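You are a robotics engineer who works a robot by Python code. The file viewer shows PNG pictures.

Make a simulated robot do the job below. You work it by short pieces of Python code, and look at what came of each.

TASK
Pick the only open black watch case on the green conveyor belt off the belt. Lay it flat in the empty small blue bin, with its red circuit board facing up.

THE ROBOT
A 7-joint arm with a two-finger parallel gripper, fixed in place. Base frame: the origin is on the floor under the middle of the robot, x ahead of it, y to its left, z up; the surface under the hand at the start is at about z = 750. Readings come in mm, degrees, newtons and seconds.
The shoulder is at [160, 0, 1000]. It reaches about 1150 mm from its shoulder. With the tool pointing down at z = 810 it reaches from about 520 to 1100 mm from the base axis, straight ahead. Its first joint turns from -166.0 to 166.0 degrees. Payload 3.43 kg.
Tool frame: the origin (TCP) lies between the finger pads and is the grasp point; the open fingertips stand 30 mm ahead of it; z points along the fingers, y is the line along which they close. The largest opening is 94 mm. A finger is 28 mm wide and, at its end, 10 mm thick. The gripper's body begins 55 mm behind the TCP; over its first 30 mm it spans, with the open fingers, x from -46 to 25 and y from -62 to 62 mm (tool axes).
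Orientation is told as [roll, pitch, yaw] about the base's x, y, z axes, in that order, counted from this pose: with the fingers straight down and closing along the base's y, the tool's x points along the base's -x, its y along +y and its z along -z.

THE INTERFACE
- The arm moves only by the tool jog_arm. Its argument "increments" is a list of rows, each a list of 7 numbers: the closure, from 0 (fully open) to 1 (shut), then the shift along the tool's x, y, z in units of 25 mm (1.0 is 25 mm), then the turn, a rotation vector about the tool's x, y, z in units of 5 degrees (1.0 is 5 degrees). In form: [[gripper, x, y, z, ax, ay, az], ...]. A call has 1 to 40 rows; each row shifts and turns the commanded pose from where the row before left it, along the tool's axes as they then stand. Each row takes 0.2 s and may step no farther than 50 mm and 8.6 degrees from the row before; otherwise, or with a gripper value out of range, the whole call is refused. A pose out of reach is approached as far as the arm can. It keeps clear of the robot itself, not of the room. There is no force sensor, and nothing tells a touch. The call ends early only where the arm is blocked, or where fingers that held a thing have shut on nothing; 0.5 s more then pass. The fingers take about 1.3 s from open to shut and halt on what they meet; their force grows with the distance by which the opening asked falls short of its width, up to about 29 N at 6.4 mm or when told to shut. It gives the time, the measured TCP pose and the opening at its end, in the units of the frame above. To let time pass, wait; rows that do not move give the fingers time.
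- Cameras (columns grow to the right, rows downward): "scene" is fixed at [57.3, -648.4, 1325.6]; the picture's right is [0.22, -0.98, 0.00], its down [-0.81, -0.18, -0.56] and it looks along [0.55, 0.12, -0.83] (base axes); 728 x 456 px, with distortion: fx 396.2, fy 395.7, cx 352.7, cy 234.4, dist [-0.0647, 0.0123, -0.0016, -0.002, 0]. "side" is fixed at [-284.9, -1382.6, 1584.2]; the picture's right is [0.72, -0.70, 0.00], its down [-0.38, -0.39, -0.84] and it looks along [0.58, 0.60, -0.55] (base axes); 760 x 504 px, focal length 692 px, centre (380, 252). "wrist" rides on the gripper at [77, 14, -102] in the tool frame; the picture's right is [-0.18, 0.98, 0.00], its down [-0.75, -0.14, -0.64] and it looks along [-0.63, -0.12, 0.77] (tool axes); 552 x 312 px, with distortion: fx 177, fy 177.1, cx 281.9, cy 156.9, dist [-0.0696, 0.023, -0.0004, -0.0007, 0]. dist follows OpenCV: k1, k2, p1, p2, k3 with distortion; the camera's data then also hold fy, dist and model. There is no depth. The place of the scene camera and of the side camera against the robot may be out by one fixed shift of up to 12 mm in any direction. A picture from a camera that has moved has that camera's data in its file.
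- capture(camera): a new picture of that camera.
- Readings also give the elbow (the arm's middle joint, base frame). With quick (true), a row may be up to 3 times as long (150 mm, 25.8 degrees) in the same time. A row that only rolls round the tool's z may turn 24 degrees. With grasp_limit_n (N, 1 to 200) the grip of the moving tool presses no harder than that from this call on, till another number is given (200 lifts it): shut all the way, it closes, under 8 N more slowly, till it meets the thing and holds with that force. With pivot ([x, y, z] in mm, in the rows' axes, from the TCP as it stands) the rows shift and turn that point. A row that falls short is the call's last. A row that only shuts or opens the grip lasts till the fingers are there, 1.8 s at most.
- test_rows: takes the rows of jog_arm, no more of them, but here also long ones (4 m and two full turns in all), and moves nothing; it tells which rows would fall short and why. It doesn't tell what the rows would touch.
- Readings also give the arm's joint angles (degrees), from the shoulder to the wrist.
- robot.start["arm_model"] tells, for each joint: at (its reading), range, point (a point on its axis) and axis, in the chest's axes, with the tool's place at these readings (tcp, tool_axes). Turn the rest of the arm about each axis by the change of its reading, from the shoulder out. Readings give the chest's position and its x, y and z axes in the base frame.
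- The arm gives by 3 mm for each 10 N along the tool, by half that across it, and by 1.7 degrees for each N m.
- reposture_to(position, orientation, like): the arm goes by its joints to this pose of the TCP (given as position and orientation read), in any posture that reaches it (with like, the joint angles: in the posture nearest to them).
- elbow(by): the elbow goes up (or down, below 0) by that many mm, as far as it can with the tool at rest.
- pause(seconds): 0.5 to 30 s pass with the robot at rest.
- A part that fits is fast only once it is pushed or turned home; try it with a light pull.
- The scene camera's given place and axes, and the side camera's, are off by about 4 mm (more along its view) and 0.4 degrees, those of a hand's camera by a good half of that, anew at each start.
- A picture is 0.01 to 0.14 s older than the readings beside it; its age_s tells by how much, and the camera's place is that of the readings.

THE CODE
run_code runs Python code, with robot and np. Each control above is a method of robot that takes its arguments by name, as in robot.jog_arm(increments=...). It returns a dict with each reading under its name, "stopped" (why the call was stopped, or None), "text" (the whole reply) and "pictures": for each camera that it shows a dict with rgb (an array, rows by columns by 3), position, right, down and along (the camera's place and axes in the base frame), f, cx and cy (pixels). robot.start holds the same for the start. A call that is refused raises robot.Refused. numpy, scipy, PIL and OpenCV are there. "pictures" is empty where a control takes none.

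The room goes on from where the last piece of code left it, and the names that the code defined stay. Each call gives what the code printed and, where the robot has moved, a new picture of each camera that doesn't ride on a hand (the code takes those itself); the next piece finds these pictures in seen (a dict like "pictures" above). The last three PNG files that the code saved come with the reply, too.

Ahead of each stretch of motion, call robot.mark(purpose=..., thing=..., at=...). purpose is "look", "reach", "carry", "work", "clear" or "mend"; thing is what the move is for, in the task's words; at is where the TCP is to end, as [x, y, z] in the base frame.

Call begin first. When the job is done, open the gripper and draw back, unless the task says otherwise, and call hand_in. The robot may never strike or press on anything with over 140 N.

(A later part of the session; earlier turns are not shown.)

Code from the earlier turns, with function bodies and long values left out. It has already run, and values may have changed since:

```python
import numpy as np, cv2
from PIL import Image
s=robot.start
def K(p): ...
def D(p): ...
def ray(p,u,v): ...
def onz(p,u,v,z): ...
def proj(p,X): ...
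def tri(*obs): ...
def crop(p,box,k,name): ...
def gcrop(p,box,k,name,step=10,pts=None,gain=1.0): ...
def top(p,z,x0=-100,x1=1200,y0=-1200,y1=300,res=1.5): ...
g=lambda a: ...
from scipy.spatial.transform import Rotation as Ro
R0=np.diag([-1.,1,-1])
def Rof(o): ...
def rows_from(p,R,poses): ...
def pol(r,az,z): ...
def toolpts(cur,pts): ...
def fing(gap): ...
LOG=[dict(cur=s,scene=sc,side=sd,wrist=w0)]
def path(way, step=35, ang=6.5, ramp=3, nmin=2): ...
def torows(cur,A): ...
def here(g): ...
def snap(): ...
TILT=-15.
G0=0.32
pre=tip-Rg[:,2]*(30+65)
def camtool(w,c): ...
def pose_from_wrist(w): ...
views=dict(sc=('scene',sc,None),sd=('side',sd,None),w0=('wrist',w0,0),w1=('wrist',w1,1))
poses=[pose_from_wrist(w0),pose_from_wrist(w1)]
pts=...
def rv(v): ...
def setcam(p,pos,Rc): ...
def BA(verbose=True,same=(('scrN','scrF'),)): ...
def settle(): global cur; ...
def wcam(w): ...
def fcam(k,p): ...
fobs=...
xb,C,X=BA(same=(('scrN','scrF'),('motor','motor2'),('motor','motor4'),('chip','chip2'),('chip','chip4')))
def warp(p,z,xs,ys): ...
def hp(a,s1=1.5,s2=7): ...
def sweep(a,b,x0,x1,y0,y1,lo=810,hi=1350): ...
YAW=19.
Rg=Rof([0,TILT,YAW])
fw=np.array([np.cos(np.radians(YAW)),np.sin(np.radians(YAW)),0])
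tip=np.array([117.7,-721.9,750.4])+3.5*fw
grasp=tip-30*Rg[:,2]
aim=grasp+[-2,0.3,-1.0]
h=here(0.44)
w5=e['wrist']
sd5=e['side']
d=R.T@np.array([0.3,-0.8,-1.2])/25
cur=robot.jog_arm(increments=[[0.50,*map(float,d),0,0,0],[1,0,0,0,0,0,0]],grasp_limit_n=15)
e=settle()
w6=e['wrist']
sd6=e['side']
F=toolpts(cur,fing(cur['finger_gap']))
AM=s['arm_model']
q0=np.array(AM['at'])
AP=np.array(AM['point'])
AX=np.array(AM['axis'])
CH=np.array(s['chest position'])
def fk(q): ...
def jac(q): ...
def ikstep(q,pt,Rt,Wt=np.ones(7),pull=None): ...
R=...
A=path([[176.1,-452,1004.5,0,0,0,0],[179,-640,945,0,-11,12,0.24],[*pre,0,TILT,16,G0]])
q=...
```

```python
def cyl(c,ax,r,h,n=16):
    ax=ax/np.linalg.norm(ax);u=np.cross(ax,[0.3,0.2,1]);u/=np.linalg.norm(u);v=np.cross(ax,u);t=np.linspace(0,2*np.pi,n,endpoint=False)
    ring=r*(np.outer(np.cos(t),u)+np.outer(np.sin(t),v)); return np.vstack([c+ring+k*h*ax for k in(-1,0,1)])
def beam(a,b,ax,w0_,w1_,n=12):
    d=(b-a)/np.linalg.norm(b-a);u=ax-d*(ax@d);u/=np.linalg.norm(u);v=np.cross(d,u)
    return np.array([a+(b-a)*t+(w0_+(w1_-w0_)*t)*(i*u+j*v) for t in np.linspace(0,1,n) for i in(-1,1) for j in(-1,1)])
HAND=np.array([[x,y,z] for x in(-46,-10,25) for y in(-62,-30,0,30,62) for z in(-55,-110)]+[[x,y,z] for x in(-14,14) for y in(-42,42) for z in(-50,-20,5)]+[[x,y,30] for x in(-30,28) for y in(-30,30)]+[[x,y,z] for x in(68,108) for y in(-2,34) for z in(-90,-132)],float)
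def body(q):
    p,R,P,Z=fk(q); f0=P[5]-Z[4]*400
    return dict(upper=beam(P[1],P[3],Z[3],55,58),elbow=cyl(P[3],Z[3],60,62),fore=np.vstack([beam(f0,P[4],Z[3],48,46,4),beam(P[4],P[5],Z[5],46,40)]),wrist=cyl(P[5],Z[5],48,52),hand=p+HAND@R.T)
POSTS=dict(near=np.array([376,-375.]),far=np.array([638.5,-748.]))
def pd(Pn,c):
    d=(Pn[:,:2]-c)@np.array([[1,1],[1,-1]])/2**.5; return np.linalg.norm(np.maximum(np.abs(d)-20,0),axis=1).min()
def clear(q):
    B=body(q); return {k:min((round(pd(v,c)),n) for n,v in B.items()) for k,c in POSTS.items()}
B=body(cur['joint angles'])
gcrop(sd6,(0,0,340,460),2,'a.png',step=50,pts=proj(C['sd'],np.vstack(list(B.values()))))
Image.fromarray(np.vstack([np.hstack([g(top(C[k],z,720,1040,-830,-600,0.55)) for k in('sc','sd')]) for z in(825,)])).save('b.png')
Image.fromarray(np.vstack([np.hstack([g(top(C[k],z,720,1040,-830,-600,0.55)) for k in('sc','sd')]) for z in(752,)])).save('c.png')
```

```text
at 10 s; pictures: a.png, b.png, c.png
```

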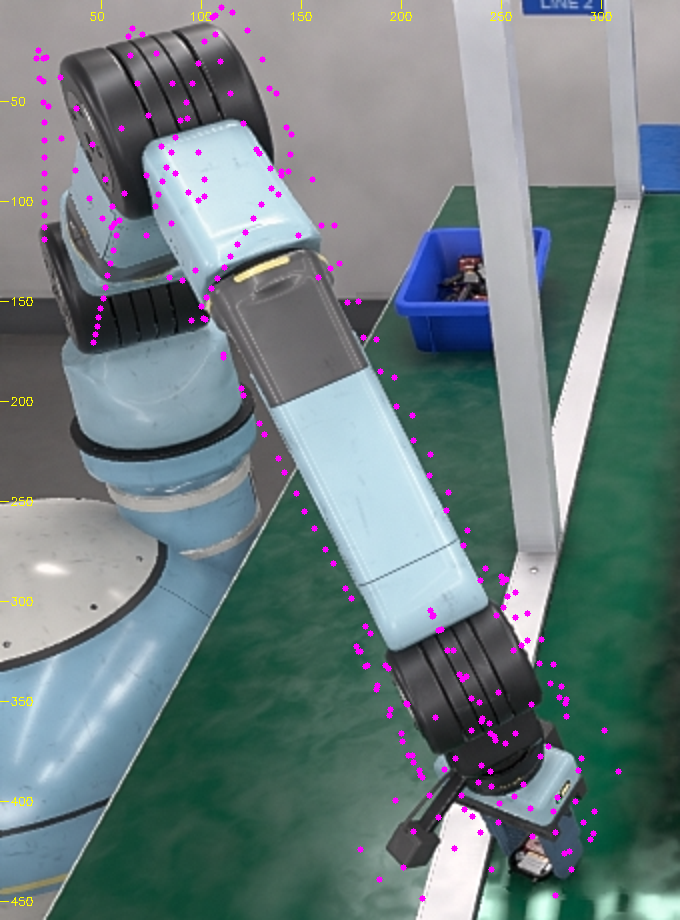

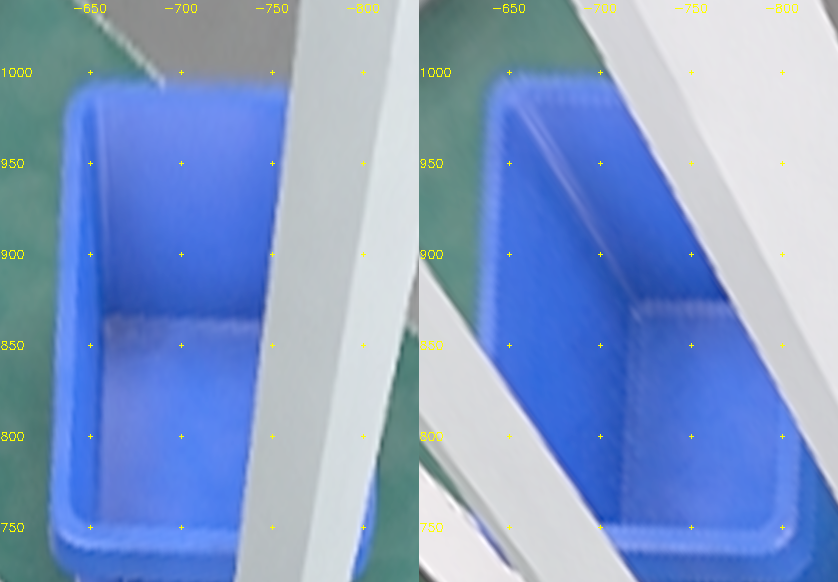

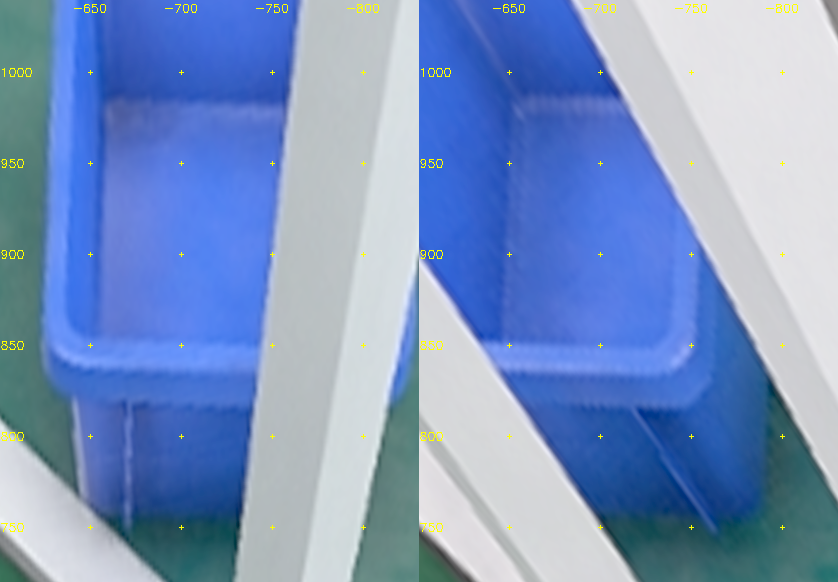

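```python
def sim(A,q,verbose=True):
    out=[]
    for i,a in enumerate(A):
        q=ikstep(q,a[:3],Rof(a[3:6])); c=clear(q); out.append((q,c))
        if verbose and (i%2==0 or i==len(A)-1): print(i,a[:6].round(),q.round(),c)
    return out
hG=[113.2,-725,778.7,0.1,-14.85,19.5,1]
def carry(rp=325,zp=1050,az2=-38):
    return [hG,[114,-722,815,0,TILT,19,1],[*pol(600,-92,905),0,TILT,10,1],[*pol(410,-86,1015),0,TILT,-8,1],[*pol(rp+10,-73,zp),0,TILT,-18,1],[*pol(rp,-58,zp),0,TILT,-26,1],[*pol(rp+25,-44,zp-5),0,TILT,-33,1],[*pol(450,az2,1015),0,TILT,-40,1],[*pol(750,-41,935),0,TILT,-47,1],[828,-700,880,0,TILT,-50,1],[839,-712,786,0,TILT,-50,1]]
A=path(carry(),step=35); print(len(A)); o=sim(A,cur['joint angles'])
```

```text
46
0 [ 113. -725.  787.    0.  -15.   19.] [ 101.   51.    6.   86.   11.   50. -124.] {'near': (191, 'upper'), 'far': (448, 'hand')}
2 [ 115. -717.  829.    0.  -15.   18.] [ 101.   47.    6.   87.   12.   52. -123.] {'near': (192, 'elbow'), 'far': (447, 'hand')}
4 [ 126. -664.  870.    0.  -15.   15.] [ 101.   39.    6.   97.   13.   50. -121.] {'near': (189, 'elbow'), 'far': (441, 'hand')}
6 [ 138. -604.  902.    0.  -15.   10.] [ 101.   31.    6.  108.   16.   47. -118.] {'near': (187, 'elbow'), 'far': (440, 'hand')}
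8 [ 150. -547.  939.    0.  -15.    5.] [ 101.   23.    6.  116.   18.   45. -114.] {'near': (181, 'fore'), 'far': (447, 'hand')}
10 [ 163. -489.  973.    0.  -15.    0.] [ 100.   14.    5.  124.   19.   45. -110.] {'near': (163, 'hand'), 'far': (461, 'hand')}
12 [ 180. -430. 1005.    0.  -15.   -6.] [  99.    5.    5.  131.   21.   45. -103.] {'near': (131, 'hand'), 'far': (478, 'hand')}
14 [ 209. -374. 1032.    0.  -15.  -12.] [ 97.  -4.   7. 137.  21.  46. -94.] {'near': (100, 'hand'), 'far': (492, 'hand')}
16 [ 253. -325. 1050.    0.  -15.  -17.] [ 95. -12.  11. 141.  22.  46. -81.] {'near': (70, 'hand'), 'far': (496, 'hand')}
18 [ 310. -287. 1050.    0.  -15.  -24.] [ 93. -16.  20. 144.  24.  44. -66.] {'near': (40, 'hand'), 'far': (489, 'hand')}
20 [ 371. -255. 1049.    0.  -15.  -30.] [ 91. -18.  30. 144.  26.  41. -50.] {'near': (25, 'hand'), 'far': (480, 'hand')}
22 [ 437. -246. 1041.    0.  -15.  -35.] [ 94. -14.  45. 141.  23.  37. -31.] {'near': (56, 'hand'), 'far': (458, 'hand')}
24 [ 499. -269. 1021.    0.  -15.  -39.] [103.  -2.  64. 136.   3.  30.  -3.] {'near': (76, 'hand'), 'far': (414, 'hand')}
26 [ 556. -302. 1001.    0.  -15.  -42.] [ 88.  13.  57. 129. -25.  32.  29.] {'near': (76, 'fore'), 'far': (366, 'hand')}
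28 [ 607. -345.  983.    0.  -15.  -43.] [ 78.  22.  49. 121. -35.  34.  38.] {'near': (36, 'fore'), 'far': (314, 'hand')}
30 [ 652. -393.  966.    0.  -15.  -45.] [ 73.  29.  45. 112. -39.  37.  40.] {'near': (0, 'fore'), 'far': (261, 'hand')}
32 [ 693. -446.  949.    0.  -15.  -46.] [ 69.  36.  42. 102. -41.  41.  39.] {'near': (1, 'fore'), 'far': (212, 'hand')}
34 [ 731. -500.  933.    0.  -15.  -47.] [ 67.  43.  40.  91. -42.  45.  37.] {'near': (0, 'elbow'), 'far': (169, 'hand')}
36 [ 763. -560.  921.    0.  -15.  -48.] [ 65.  50.  39.  79. -42.  49.  33.] {'near': (0, 'elbow'), 'far': (137, 'hand')}
38 [ 791. -622.  911.    0.  -15.  -49.] [ 63.  58.  39.  65. -42.  55.  27.] {'near': (0, 'elbow'), 'far': (115, 'hand')}
40 [ 819. -683.  894.    0.  -15.  -50.] [ 59.  67.  39.  45. -42.  62.  20.] {'near': (0, 'elbow'), 'far': (95, 'wrist')}
42 [ 836. -709.  837.    0.  -15.  -50.] [ 56.  76.  39.  32. -42.  64.  16.] {'near': (0, 'elbow'), 'far': (92, 'wrist')}
44 [ 839. -712.  795.    0.  -15.  -50.] [ 55.  79.  38.  30. -43.  63.  15.] {'near': (0, 'elbow'), 'far': (92, 'wrist')}
45 [ 839. -712.  786.    0.  -15.  -50.] [ 55.  80.  38.  29. -43.  62.  15.] {'near': (0, 'elbow'), 'far': (92, 'wrist')}
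at 10 s; pictures: none, as the robot has not moved
```

```python
R1=Rof([0,TILT,-40]); P1=pol(268,-90,1270)+205*R1[:,2]
R2=Rof([0,TILT,-40]); P2=pol(268,-39,1270)+205*R2[:,2]
print(P1,P2)
A1=path([hG,[114,-721,815,0,TILT,18,1],[140,-590,915,0,TILT,-2,1],[*P1,0,TILT,-40,1]],step=35,ramp=4); print(len(A1)); o=sim(A1,cur['joint angles'])
qa=o[-1][0]; qb=ikstep([39,-20,0,143,0,40,0],P2,R2); print(qb.round(1))
for t in np.linspace(0,1,11):
    q=qa+(qb-qa)*t; p,R,_,_=fk(q); print(p.round(),Ro.from_matrix(R@R0).as_euler('xyz',degrees=True).round(),clear(q))
A3=path([[*P2,0,TILT,-40,1],[*pol(560,-39.5,1000),0,TILT,-42,1],[*pol(800,-42,935),0,TILT,-46,1],[830,-703,880,0,TILT,-50,1],[839,-712,786,0,TILT,-50,1]]);print(len(A3)); o=sim(A3,qb)
print(robot.test_rows(increments=torows(dict(position=hG[:3],orientation=hG[3:6]),A1))['text'])
```

```text
[ 200.64471271 -302.10496345 1071.98520561] [ 408.91983038 -202.76282825 1071.98520561]
20
0 [ 113. -725.  785.    0.  -15.   19.] [ 101.   52.    6.   86.   11.   50. -124.] {'near': (191, 'upper'), 'far': (449, 'hand')}
2 [ 114. -720.  819.    0.  -15.   18.] [ 101.   48.    6.   87.   12.   52. -123.] {'near': (192, 'upper'), 'far': (449, 'hand')}
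4 [ 122. -680.  863.    0.  -15.   11.] [ 101.   41.    5.   95.   14.   50. -118.] {'near': (188, 'elbow'), 'far': (447, 'hand')}
6 [ 133. -623.  896.    0.  -15.    3.] [ 101.   33.    4.  106.   18.   45. -112.] {'near': (184, 'elbow'), 'far': (448, 'hand')}
8 [ 145. -566.  931.    0.  -15.   -5.] [ 100.   24.    3.  115.   20.   43. -106.] {'near': (179, 'fore'), 'far': (457, 'hand')}
10 [ 157. -509.  966.    0.  -15.  -13.] [ 98.  16.   2. 123.  22.  41. -99.] {'near': (168, 'hand'), 'far': (470, 'hand')}
12 [ 169. -451.  999.    0.  -15.  -21.] [ 96.   7.   1. 130.  22.  41. -91.] {'near': (132, 'hand'), 'far': (490, 'hand')}
14 [ 181. -393. 1030.    0.  -15.  -29.] [ 95.  -3.   1. 136.  21.  42. -80.] {'near': (112, 'hand'), 'far': (516, 'hand')}
16 [ 193. -339. 1056.    0.  -15.  -36.] [ 96. -12.   3. 141.  19.  45. -70.] {'near': (115, 'hand'), 'far': (544, 'hand')}
18 [ 199. -308. 1069.    0.  -15.  -39.] [ 96. -18.   5. 143.  18.  47. -64.] {'near': (121, 'hand'), 'far': (562, 'hand')}
19 [ 201. -302. 1072.    0.  -15.  -40.] [ 96. -19.   5. 143.  18.  47. -63.] {'near': (123, 'hand'), 'far': (566, 'hand')}
[ 39.4 -18.8   0.4 143.4  -0.2  40.4   1.1]
[ 201. -302. 1072.] [ -0. -15. -40.] {'near': (123, 'hand'), 'far': (566, 'hand')}
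[ 223. -299. 1071.] [  0. -14. -40.] {'near': (108, 'hand'), 'far': (552, 'hand')}
[ 245. -295. 1071.] [  0. -14. -40.] {'near': (96, 'hand'), 'far': (540, 'hand')}
[ 267. -289. 1071.] [  0. -13. -40.] {'near': (83, 'hand'), 'far': (529, 'hand')}
[ 289. -281. 1070.] [  0. -13. -40.] {'near': (70, 'hand'), 'far': (520, 'hand')}
[ 310. -272. 1070.] [ -0. -13. -40.] {'near': (61, 'hand'), 'far': (512, 'hand')}
[ 331. -261. 1070.] [ -0. -13. -40.] {'near': (54, 'hand'), 'far': (506, 'hand')}
[ 352. -249. 1071.] [ -0. -13. -40.] {'near': (49, 'hand'), 'far': (504, 'hand')}
[ 372. -235. 1071.] [ -0. -14. -40.] {'near': (48, 'hand'), 'far': (504, 'hand')}
[ 391. -220. 1071.] [ -0. -14. -40.] {'near': (60, 'hand'), 'far': (507, 'hand')}
[ 409. -203. 1072.] [ -0. -15. -40.] {'near': (79, 'hand'), 'far': (513, 'hand')}
26
0 [ 416. -208. 1069.    0.  -15.  -40.] [ 39. -17.   0. 143.  -0.  40.   1.] {'near': (76, 'hand'), 'far': (506, 'hand')}
2 [ 448. -232. 1057.    0.  -15.  -40.] [ 40. -11.   1. 140.  -0.  36.   2.] {'near': (72, 'hand'), 'far': (469, 'hand')}
4 [ 500. -273. 1036.    0.  -15.  -41.] [ 40.  -2.   1. 134.  -1.  33.   3.] {'near': (75, 'hand'), 'far': (411, 'hand')}
6 [ 550. -317. 1017.    0.  -15.  -41.] [ 40.   7.   1. 127.  -2.  31.   4.] {'near': (80, 'hand'), 'far': (353, 'hand')}
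8 [ 598. -362.  998.    0.  -15.  -42.] [ 40.  15.   1. 119.  -2.  31.   4.] {'near': (87, 'fore'), 'far': (298, 'hand')}
10 [ 646. -408.  980.    0.  -15.  -43.] [ 40.  22.   0. 111.  -2.  32.   5.] {'near': (82, 'fore'), 'far': (246, 'hand')}
12 [ 692. -455.  963.    0.  -15.  -44.] [ 40.  29.  -0. 101.  -2.  35.   5.] {'near': (78, 'elbow'), 'far': (202, 'hand')}
14 [ 735. -506.  945.    0.  -15.  -45.] [41. 37. -0. 90. -1. 38.  5.] {'near': (58, 'elbow'), 'far': (166, 'hand')}
16 [ 770. -563.  927.    0.  -15.  -47.] [42. 45. -1. 78. -1. 43.  5.] {'near': (49, 'elbow'), 'far': (141, 'hand')}
18 [ 797. -625.  914.    0.  -15.  -48.] [44. 53. -1. 63. -1. 49.  4.] {'near': (37, 'elbow'), 'far': (117, 'hand')}
20 [ 821. -686.  896.    0.  -15.  -50.] [46. 64. -1. 44. -0. 58.  4.] {'near': (25, 'elbow'), 'far': (96, 'hand')}
22 [ 837. -710.  837.    0.  -15.  -50.] [46. 73. -1. 31. -0. 61.  4.] {'near': (22, 'elbow'), 'far': (97, 'hand')}
24 [ 839. -712.  795.    0.  -15.  -50.] [46. 77. -1. 30. -0. 59.  4.] {'near': (22, 'elbow'), 'far': (98, 'hand')}
25 [ 839. -712.  786.    0.  -15.  -50.] [46. 77. -1. 29. -0. 58.  4.] {'near': (22, 'elbow'), 'far': (98, 'hand')}
every row is in reach
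at 10 s; pictures: scene, side
```

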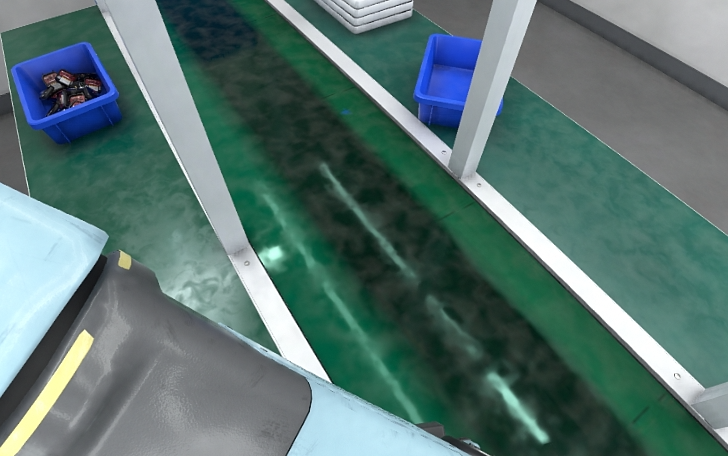

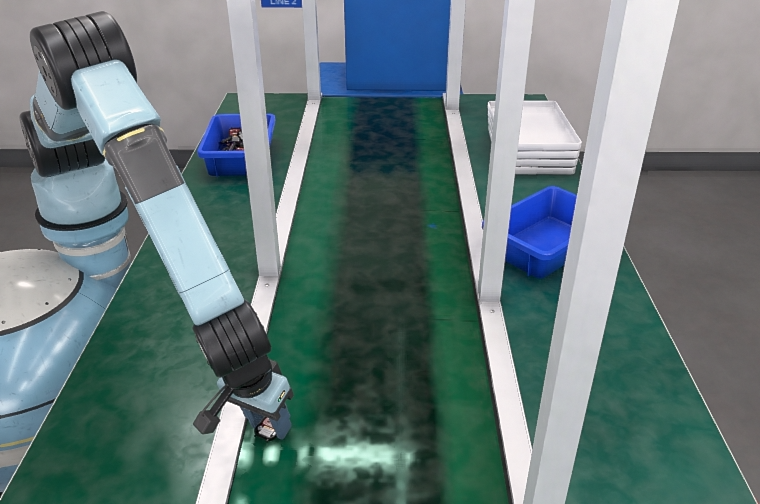

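```python
for j3 in (0,-12,-24):
  qb=ikstep([39+j3,-20,j3,143,0,40,0],P2,R2); print('qb',qb.round())
  for tgt,yw in(((839,-712),-50),((846,-706),-50),((846,-706),-65),((842,-708),-75)):
    A3=path([[*P2,0,TILT,-40,1],[*pol(560,-39.5,1000),0,TILT,-40+(yw+40)*.3,1],[*pol(800,-42,935),0,TILT,-40+(yw+40)*.7,1],[tgt[0]-9,tgt[1]+9,880,0,TILT,yw,1],[*tgt,786,0,TILT,yw,1]])
    o=sim(A3,qb,False); print(j3,tgt,yw,o[-1][0].round(),min(c['near'] for _,c in o),min(c['far'] for _,c in o))
```

```text
qb [ 39. -19.   0. 143.  -0.  40.   1.]
0 (839, -712) -50 [46. 77. -0. 29. -1. 58.  4.] (21, 'elbow') (94, 'hand')
0 (846, -706) -50 [45. 77. -0. 29. -1. 59.  5.] (26, 'elbow') (103, 'hand')
0 (846, -706) -65 [44. 79. -3. 27. -3. 61. 22.] (35, 'elbow') (112, 'hand')
0 (842, -708) -75 [44. 80. -5. 24. -3. 63. 32.] (37, 'elbow') (106, 'hand')
qb [ 30. -19.  -7. 143.  -5.  41.   6.]
-12 (839, -712) -50 [44. 77. -8. 29.  8. 59.  2.] (28, 'upper') (94, 'hand')
-12 (846, -706) -50 [44. 78. -8. 29.  8. 59.  2.] (32, 'upper') (103, 'hand')
-12 (846, -706) -65 [ 42.  79. -11.  27.   6.  61.  19.] (37, 'upper') (112, 'hand')
-12 (842, -708) -75 [ 42.  80. -13.  24.   5.  63.  30.] (37, 'upper') (106, 'hand')
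qb [ 20. -20. -15. 143. -10.  41.  12.]
-24 (839, -712) -50 [ 42.  78. -16.  29.  16.  59.  -0.] (30, 'upper') (94, 'hand')
-24 (846, -706) -50 [ 42.  78. -16.  29.  16.  59.   0.] (34, 'upper') (103, 'hand')
-24 (846, -706) -65 [ 41.  79. -19.  27.  15.  61.  17.] (39, 'upper') (112, 'hand')
-24 (842, -708) -75 [ 41.  80. -21.  24.  14.  64.  28.] (38, 'upper') (106, 'hand')
at 10 s; pictures: none, as the robot has not moved
```

```python
PLACE=[846.,-707.,786.]
robot.mark(purpose='carry',thing='open black watch case',at=[float(x) for x in P1])
cur=robot.jog_arm(increments=torows(dict(position=hG[:3],orientation=hG[3:6]),A1)); print(cur['text'])
e=settle(); w7=e['wrist']
gcrop(w7,(220,75,340,175),8,'a.png',gain=1.5)
gcrop(w7,(0,0,552,312),2,'b.png',step=50)
print(clear(cur['joint angles']))
```

```text
time: 14.5
position: [204.0, -303.9, 1069.0]
orientation: [0.1, -14.8, -40.3]
finger_gap: 37.4
joint angles: [95.8, -18.5, 5.1, 143.3, 18.0, 47.1, -61.9]
elbow: [175.0, 117.1, 1486.5]
joints allow a turn about the tool's z of: [270.0, -210.0]
chest position: [160.0, -0.1, 998.9]
chest axes: [[1.0, 0.0, -0.0003], [0.0, 1.0, 0.0], [0.0003, 0.0, 1.0]]
at rest [ 202.3 -303.4 1071.1] [  0.01 -14.71 -40.24]
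{'near': (120, 'hand'), 'far': (563, 'hand')}
at 14 s; pictures: scene, side, a.png, b.png
```

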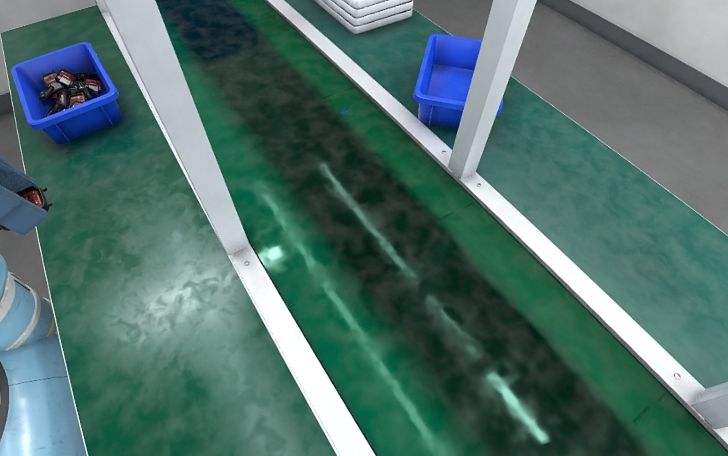

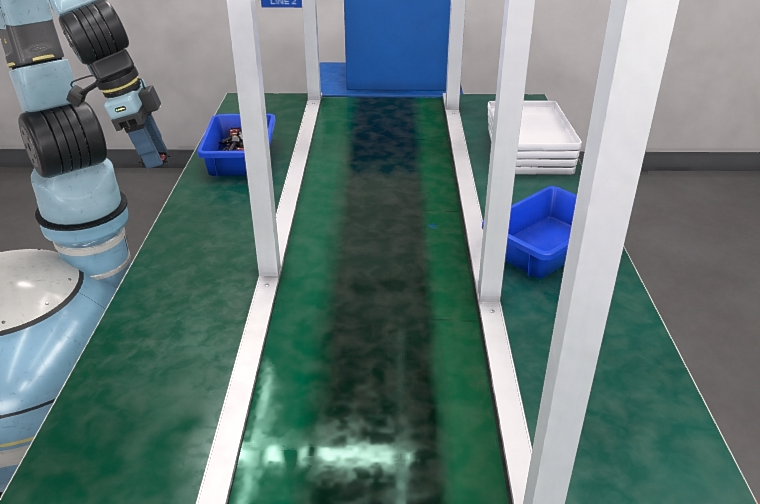

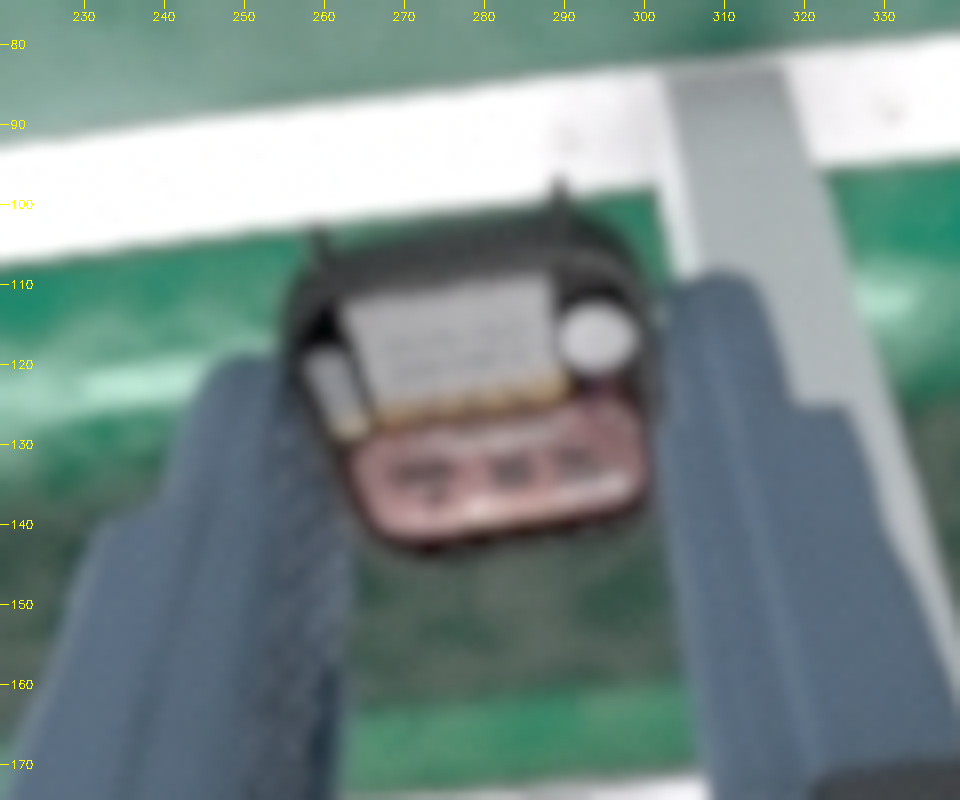

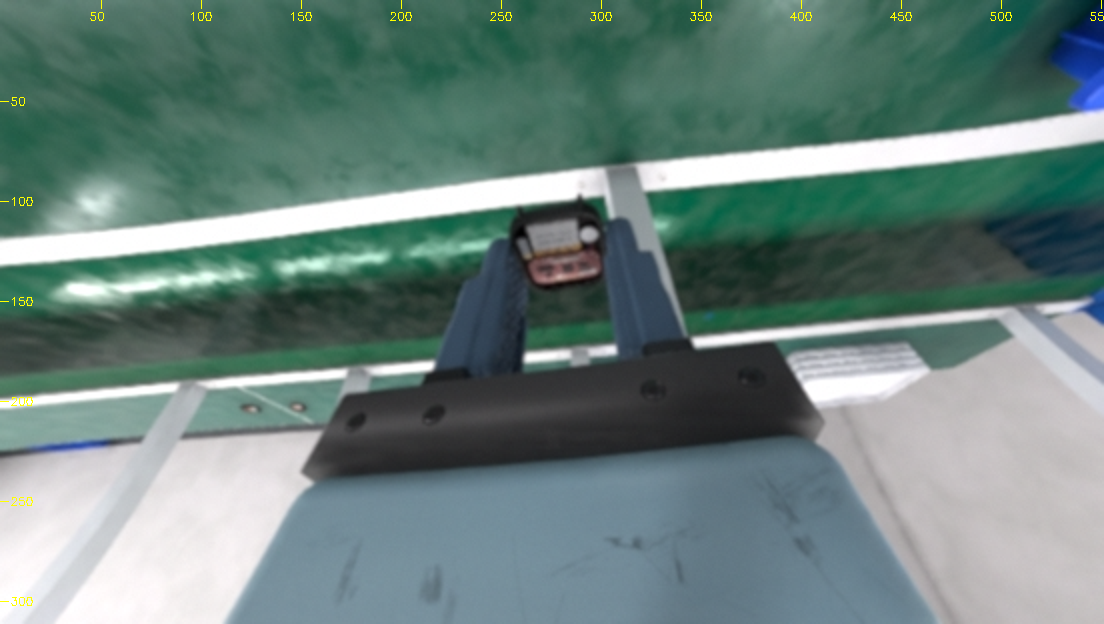

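```python
print('far blue thing',onz(wcam(w7),40,222,750).round(),'others',onz(wcam(w7),125,204,752).round())
qa=np.array(cur['joint angles']); qb=ikstep([26,-20,-13,143,0,40,0],P2,R2); print(qb.round(1))
cl=[clear(qa+(qb-qa)*t)['near'] for t in np.linspace(0,1,21)]; print(min(cl))
assert min(cl)[0]>35
robot.mark(purpose='carry',thing='open black watch case',at=[float(x) for x in P2])
cur=robot.reposture_to(position=[float(x) for x in P2],orientation=[0,TILT,-40],like=[float(x) for x in qb]); print(cur['text'])
e=settle(); w8=e['wrist']
gcrop(w8,(220,75,340,175),8,'a.png',gain=1.5)
gcrop(w8,(0,0,552,312),2,'b.png',step=50)
print(clear(cur['joint angles']))
```

```text
far blue thing [ -376. -2253.   750.] others [   54. -1562.   752.]
[ 28.8 -19.   -7.9 143.4  -5.3  40.5   6.9]
(48, 'hand')
time: 18.9
position: [408.8, -203.3, 1072.9]
orientation: [0.1, -14.6, -40.2]
finger_gap: 37.4
joint angles: [28.8, -19.1, -7.9, 143.1, -5.3, 41.2, 7.2]
elbow: [52.0, 52.5, 1484.5]
chest position: [160.0, -0.1, 998.9]
chest axes: [[1.0, 0.0, -0.0003], [0.0, 1.0, 0.0], [0.0003, 0.0, 1.0]]
at rest [ 409.6 -200.  1073.5] [ -0.16 -14.67 -40.12]
{'near': (79, 'hand'), 'far': (513, 'hand')}
at 19 s; pictures: scene, side, a.png, b.png
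```

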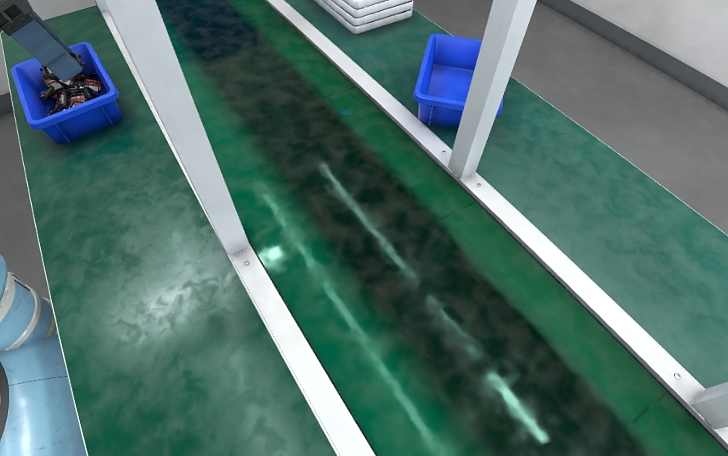

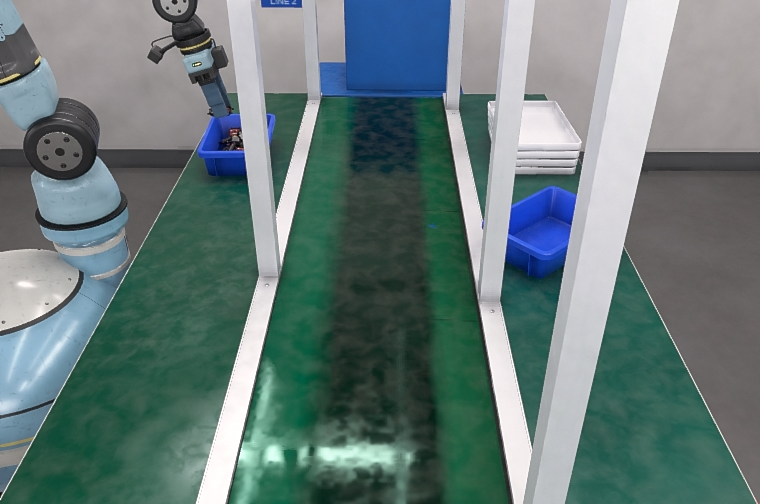

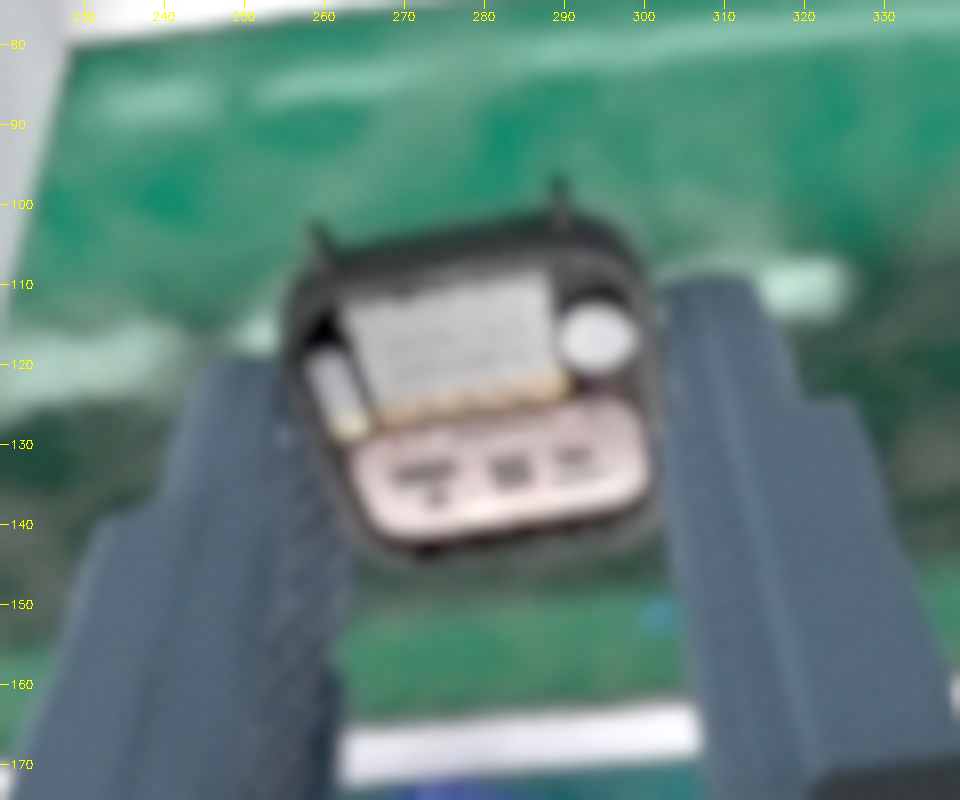

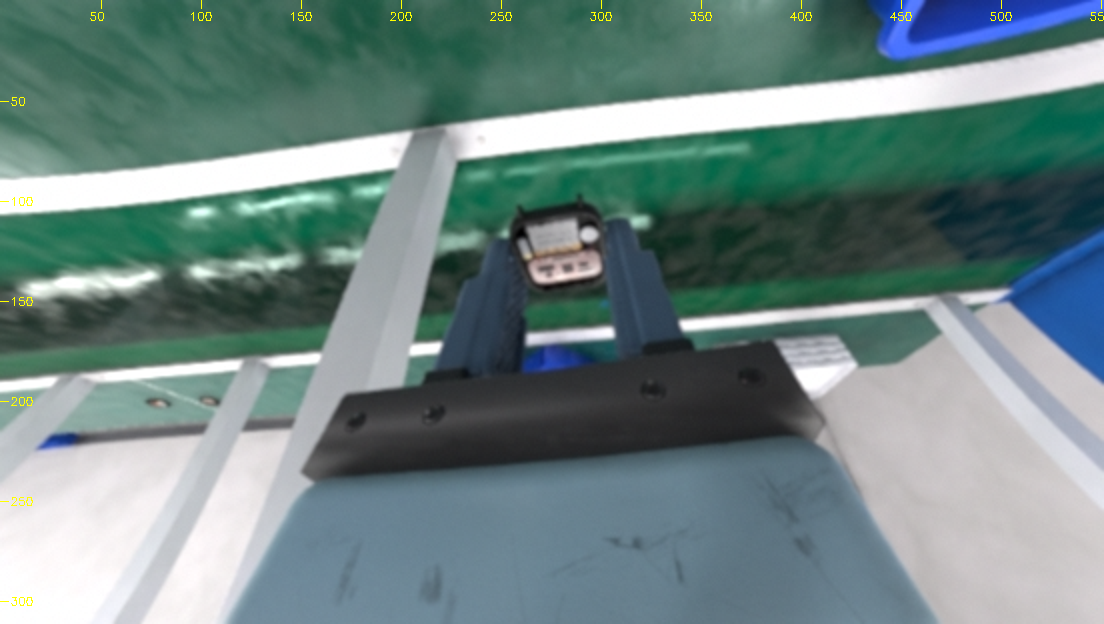

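```python
YW=-62.
h=[409.2,-202,1073.2,0,-14.65,-40.15,1]
over=[839.,-699.,878.]
A3=path([h,[*pol(560,-39.5,1000),0,TILT,-47,1],[*pol(800,-42,935),0,TILT,-55,1],[*over,0,TILT,YW,1]],step=35,ramp=4)
o=sim(A3,cur['joint angles'],False); print(len(A3),o[-1][0].round(),min(c['near'] for _,c in o),min(c['far'] for _,c in o))
rows=torows(dict(position=h[:3],orientation=h[3:6]),np.vstack([A3,[*PLACE,0,TILT,YW,1]]))
t=robot.test_rows(increments=rows)['text']; print(t)
assert t.startswith('every') and min(c['near'] for _,c in o)[0]>30
robot.mark(purpose='carry',thing='open black watch case',at=over)
cur=robot.jog_arm(increments=rows[:-1]); print(cur['text']); rd9=cur
e=settle(); w9=e['wrist']; sd9=e['side']; sc9=e['scene']
print(clear(cur['joint angles']),fk(cur['joint angles'])[0])
F=toolpts(cur,fing(cur['finger_gap']))
gcrop(w9,(0,0,552,312),2,'a.png',step=50)
gcrop(sd9,(465,130,605,290),6,'b.png',gain=1.3,pts=proj(C['sd'],F))
gcrop(sc9,(390,0,530,150),6,'c.png',gain=1.3,pts=proj(C['sc'],F))
```

```text
24 [ 42.  70. -11.  32.   7.  63.  15.] (39, 'upper') (113, 'hand')
every row is in reach
time: 24.3
position: [841.1, -698.4, 879.6]
orientation: [0.3, -15.2, -62.2]
finger_gap: 37.4
joint angles: [41.8, 70.2, -11.8, 32.4, 7.7, 63.2, 15.1]
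elbow: [514.5, -328.8, 1131.4]
joints allow a turn about the tool's z of: [160.0, -200.0]
chest position: [160.4, -0.2, 998.8]
chest axes: [[1.0, 0.0, -0.0007], [0.0, 1.0, 0.0001], [0.0007, -0.0001, 1.0]]
at rest [ 841.9 -698.4  880.4] [  0.3  -15.26 -62.16]
{'near': (40, 'upper'), 'far': (114, 'hand')} [ 840.42290346 -698.74591253  881.63389344]
at 24 s; pictures: scene, side, a.png, b.png, c.png
```

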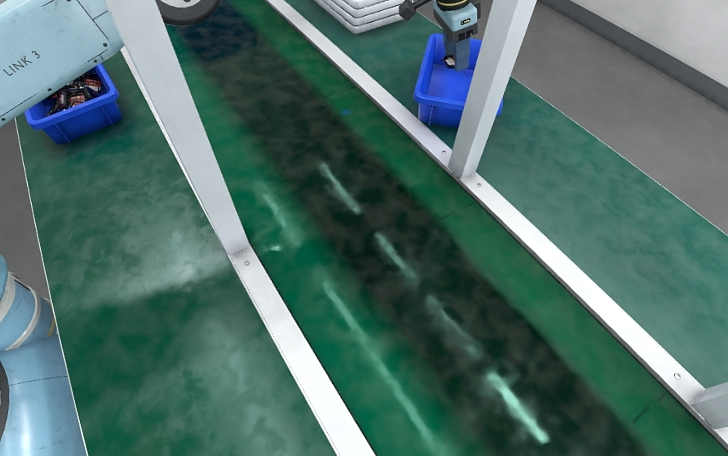

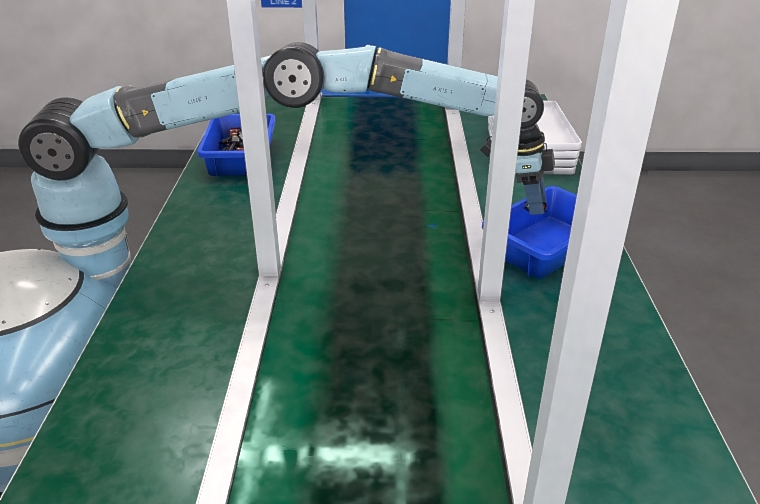

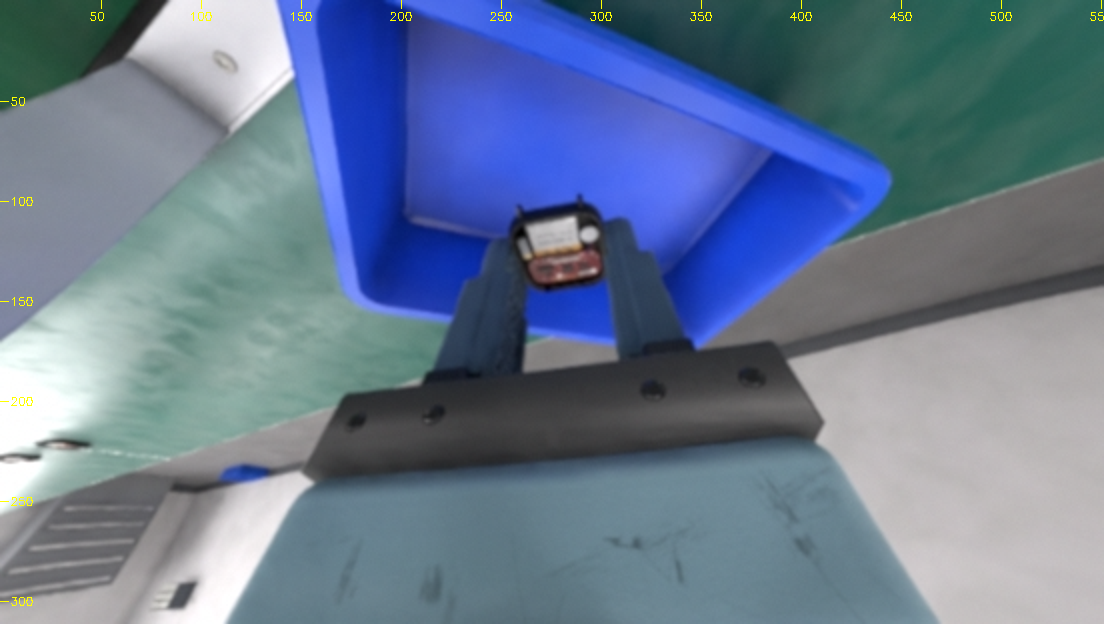

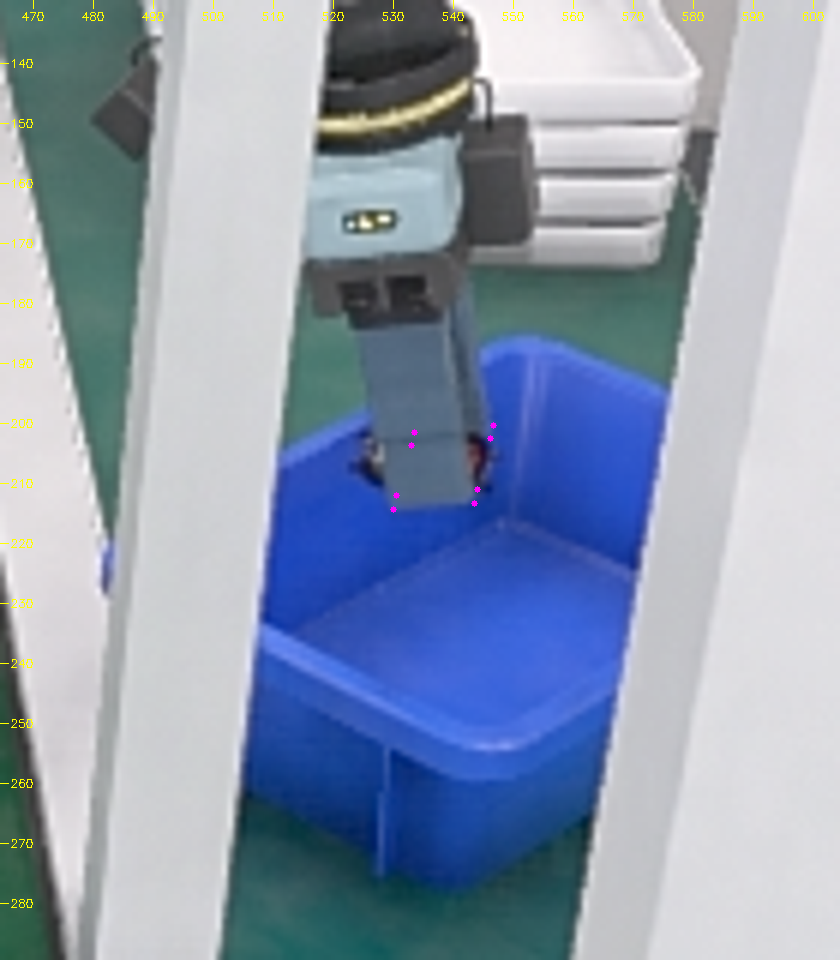

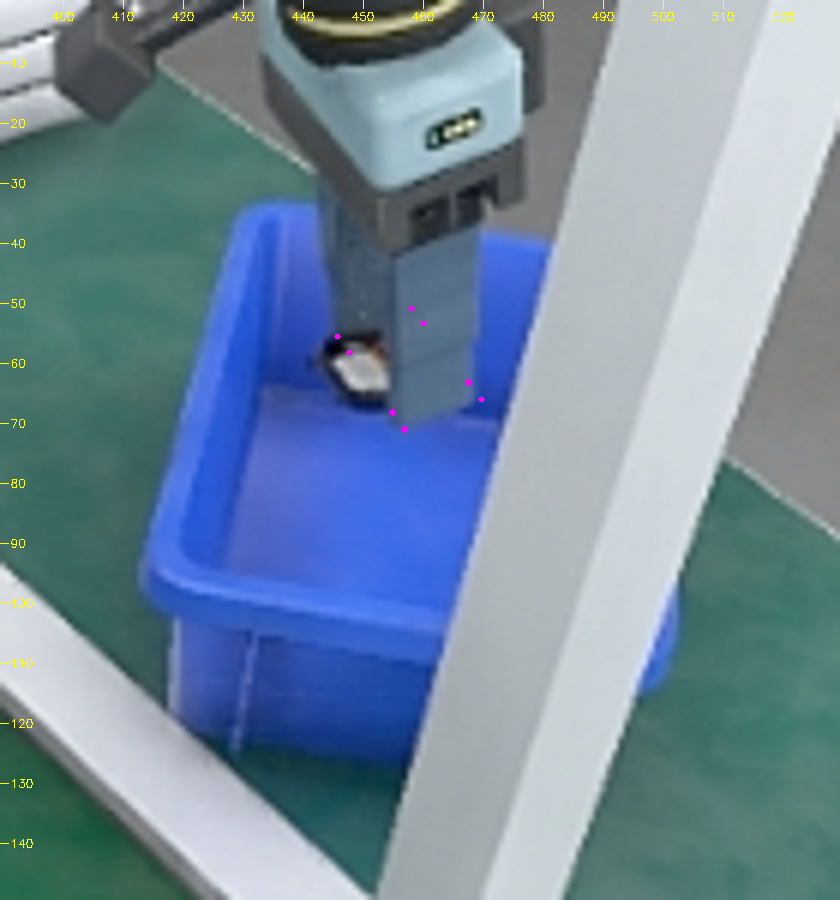

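```python
views.update(w9=('wrist',w9,4)); poses[4:]=[pose_from_wrist(w9)]
pts.update(scrF2=dict(sc=(443.4,152.0),w9=(112.3,30.0)))
fobs+=[('sd',4,(14,-27.7,30),(529.6,214.6)),('sd',4,(-14,-27.7,30),(543.2,213.6)),('sc',4,(14,-27.7,30),(455.8,70.7)),('sc',4,(-14,-27.7,30),(468.6,66.2))]
xb,C,X=BA(same=(('scrN','scrF'),('scrF','scrF2'),('motor','motor2'),('motor','motor4'),('chip','chip2'),('chip','chip4')))
Image.fromarray(np.hstack([g(top(C[k],826,720,1040,-830,-600,0.5)) for k in('sc','sd','w9')])).save('b.png')
def enh(a): 
    r=a[...,0].astype(float); r=np.clip((r-20)*2.6,0,255).astype(np.uint8); o=np.dstack([r,r,r]); m=(a[...,0]==255)&(a[...,2]==0); o[m]=(255,255,0); return o
Image.fromarray(np.hstack([enh(top(C[k],753,720,1040,-830,-600,0.5)) for k in('sc','sd','w9')])).save('c.png')
# profile across the far floor edge
import itertools
for z in (750,753,756):
    out=[]
    for k in('sc','sd','w9'):
        xs=np.arange(965,1000,.5); ys=np.arange(-710,-670,1.)
        Pn=np.array([[x+(y+690)*0.035,y,z] for x in xs for y in ys]); uv=proj(C[k],Pn).astype('f').reshape(len(xs),len(ys),2)
        pr=cv2.remap(C[k]['rgb'][...,0].astype('f'),uv[...,0],uv[...,1],cv2.INTER_CUBIC).mean(1)
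        out.append((k,xs[np.argmax(pr)],xs[np.argmin(np.gradient(pr))]))
    print(z,out)
```

```text
chi2 33.71235129835731 82
[ 1.27 -0.84 -0.39 -0.33  0.04 -0.15 -1.93 -0.63 -0.82 -0.32  0.14 -0.   -1.48 -3.32 -2.73  1.19  0.89 -1.71  0.06 -0.15  0.06  0.26 -0.79  0.24
 -0.13 -0.06  0.01 -0.31  0.51 -0.01  0.11 -0.    0.03  0.28  0.03  0.04  0.   -0.   -0.01 -0.13  0.09 -0.13  0.    0.   -0.   -0.08  0.2  -0.11
  0.03  0.   -0.03]
motor [ 199.8 -702.2  753.8] [0.7 0.6 0.9]
batt [ 201.8 -716.2  753. ] [0.7 0.6 1. ]
chip [ 220.4 -708.2  752.5] [0.7 0.6 0.9]
scrN [ 341.6 -411.8  750.4] [0.9 0.9 0.9]
scrF [ 602.9 -783.8  750.5] [1.2 0.8 0.9]
blue [ 761.3 -484.6  746. ] [5.6 3.2 4.7]
binf [ 978.3 -659.9  755.1] [6.1 2.5 4.1]
motor2 [ 134.3 -709.6  753.9] [0.6 0.6 1. ]
chip2 [ 155.5 -713.8  752.5] [0.7 0.6 1. ]
motor4 [ 105.3 -711.7  753.9] [0.7 0.7 1. ]
chip4 [ 126.2 -716.6  752.6] [0.8 0.7 1. ]
scrF2 [ 676.8 -710.6  750.5] [1.  0.8 0.9]
750 [('sc', np.float64(977.0), np.float64(989.5)), ('sd', np.float64(987.0), np.float64(991.5)), ('w9', np.float64(965.0), np.float64(986.0))]
753 [('sc', np.float64(972.0), np.float64(984.5)), ('sd', np.float64(982.5), np.float64(986.5)), ('w9', np.float64(965.0), np.float64(983.5))]
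756 [('sc', np.float64(967.0), np.float64(980.0)), ('sd', np.float64(978.0), np.float64(982.0)), ('w9', np.float64(965.0), np.float64(981.0))]
at 24 s; pictures: b.png, c.png
```

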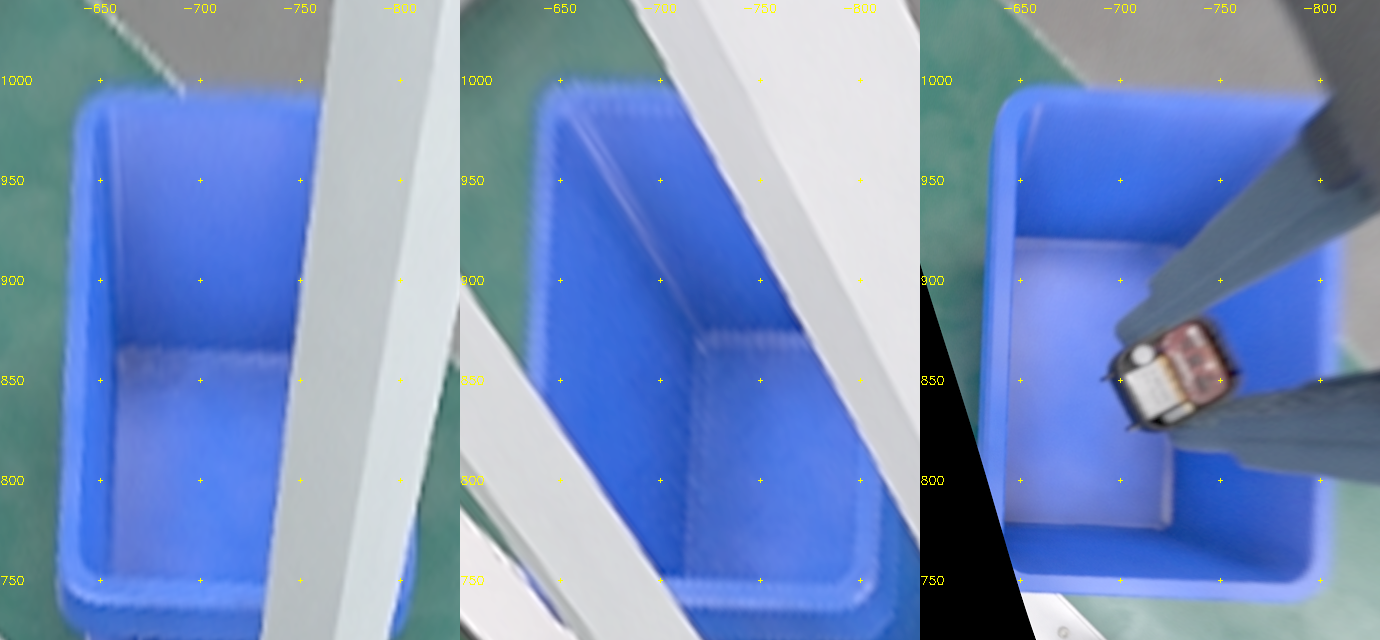

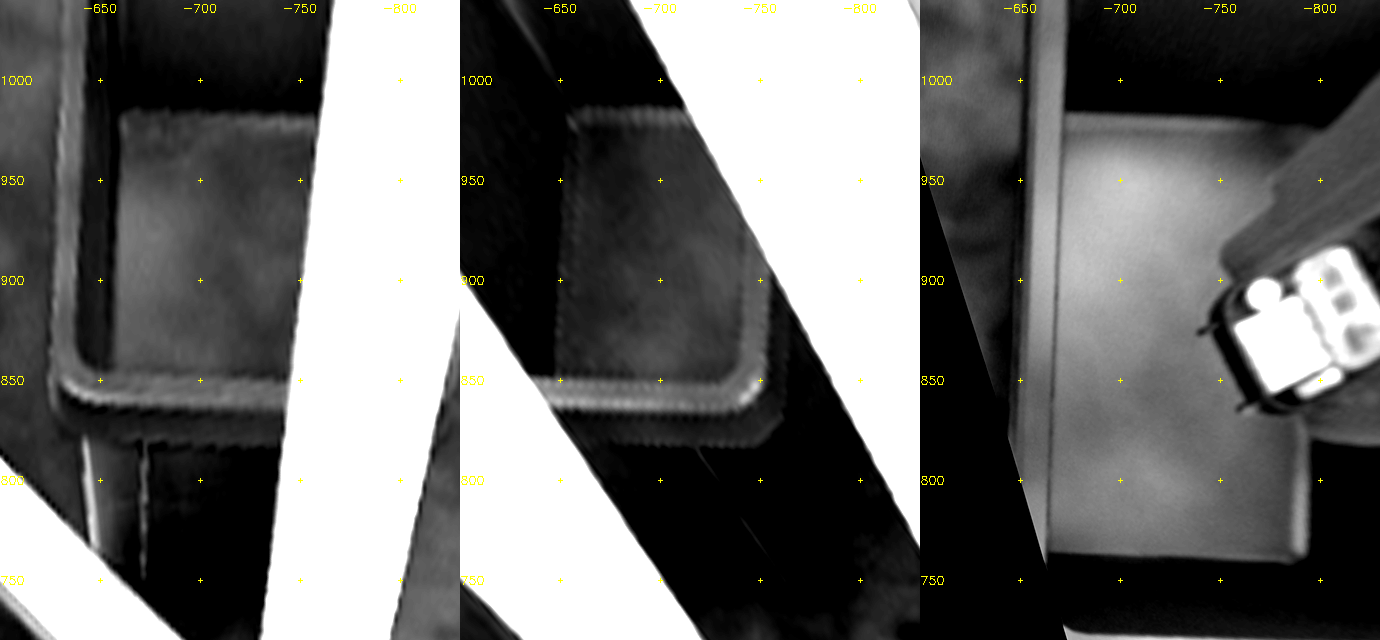

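```python
h=[841.2,-698.5,880.2,0.3,-15.22,-62.2,1]
PLACE=[846.,-708.,784.8]
A4=path([h,[844.5,-706,835,0.15,-14.95,YW,1],[*PLACE,0.1,-14.85,YW,1]],step=16,ramp=4); print(A4.round(1))
o=sim(A4,cur['joint angles'],False); print(o[-1][0].round(),min(c['near'] for _,c in o))
rows=torows(dict(position=h[:3],orientation=h[3:6]),A4)
t=robot.test_rows(increments=rows)['text']; print(t); assert t.startswith('every')
robot.mark(purpose='carry',thing='open black watch case',at=PLACE)
cur=robot.jog_arm(increments=rows); print(cur['text']); rd10=cur
e=settle(); w10=e['wrist']; sd10=e['side']; sc10=e['scene']
print(clear(cur['joint angles']),fk(cur['joint angles'])[0])
F=toolpts(cur,fing(cur['finger_gap']))
gcrop(w10,(220,75,340,175),8,'a.png',gain=1.5)
gcrop(sd10,(465,150,605,290),6,'b.png',gain=1.3,pts=proj(C['sd'],F))
gcrop(sc10,(390,10,530,150),6,'c.png',gain=1.3,pts=proj(C['sc'],F))
```

```text
[[ 841.4 -699.1  877.5    0.3  -15.2  -62.2    1. ]
 [ 841.9 -700.3  872.2    0.3  -15.2  -62.1    1. ]
 [ 842.6 -702.   864.1    0.2  -15.1  -62.1    1. ]
 [ 843.5 -703.9  853.3    0.2  -15.   -62.     1. ]
 [ 844.3 -705.6  839.7    0.2  -15.   -62.     1. ]
 [ 844.9 -706.6  826.     0.1  -14.9  -62.     1. ]
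 [ 845.4 -707.3  812.3    0.1  -14.9  -62.     1. ]
 [ 845.7 -707.7  801.3    0.1  -14.9  -62.     1. ]
 [ 845.9 -707.9  793.1    0.1  -14.9  -62.     1. ]
 [ 846.  -708.   787.6    0.1  -14.9  -62.     1. ]
 [ 846.  -708.   784.8    0.1  -14.8  -62.     1. ]]
[ 43.  79. -12.  26.   8.  61.  16.] (34, 'upper')
every row is in reach
time: 26.6
position: [845.2, -708.8, 786.0]
orientation: [0.0, -15.0, -61.7]
finger_gap: 37.4
joint angles: [42.6, 78.6, -11.6, 26.5, 7.6, 60.8, 15.3]
elbow: [521.0, -342.9, 1054.9]
joints allow a turn about the tool's z of: [160.0, -190.0]
chest position: [160.3, -0.1, 998.8]
chest axes: [[1.0, 0.0, -0.0006], [0.0, 1.0, -0.0001], [0.0006, 0.0001, 1.0]]
at rest [ 844.9 -708.6  787.7] [ -0.12 -15.1  -61.68]
{'near': (34, 'upper'), 'far': (113, 'hand')} [ 845.00837313 -709.22505441  789.60749612]
at 27 s; pictures: scene, side, a.png, b.png, c.png
```

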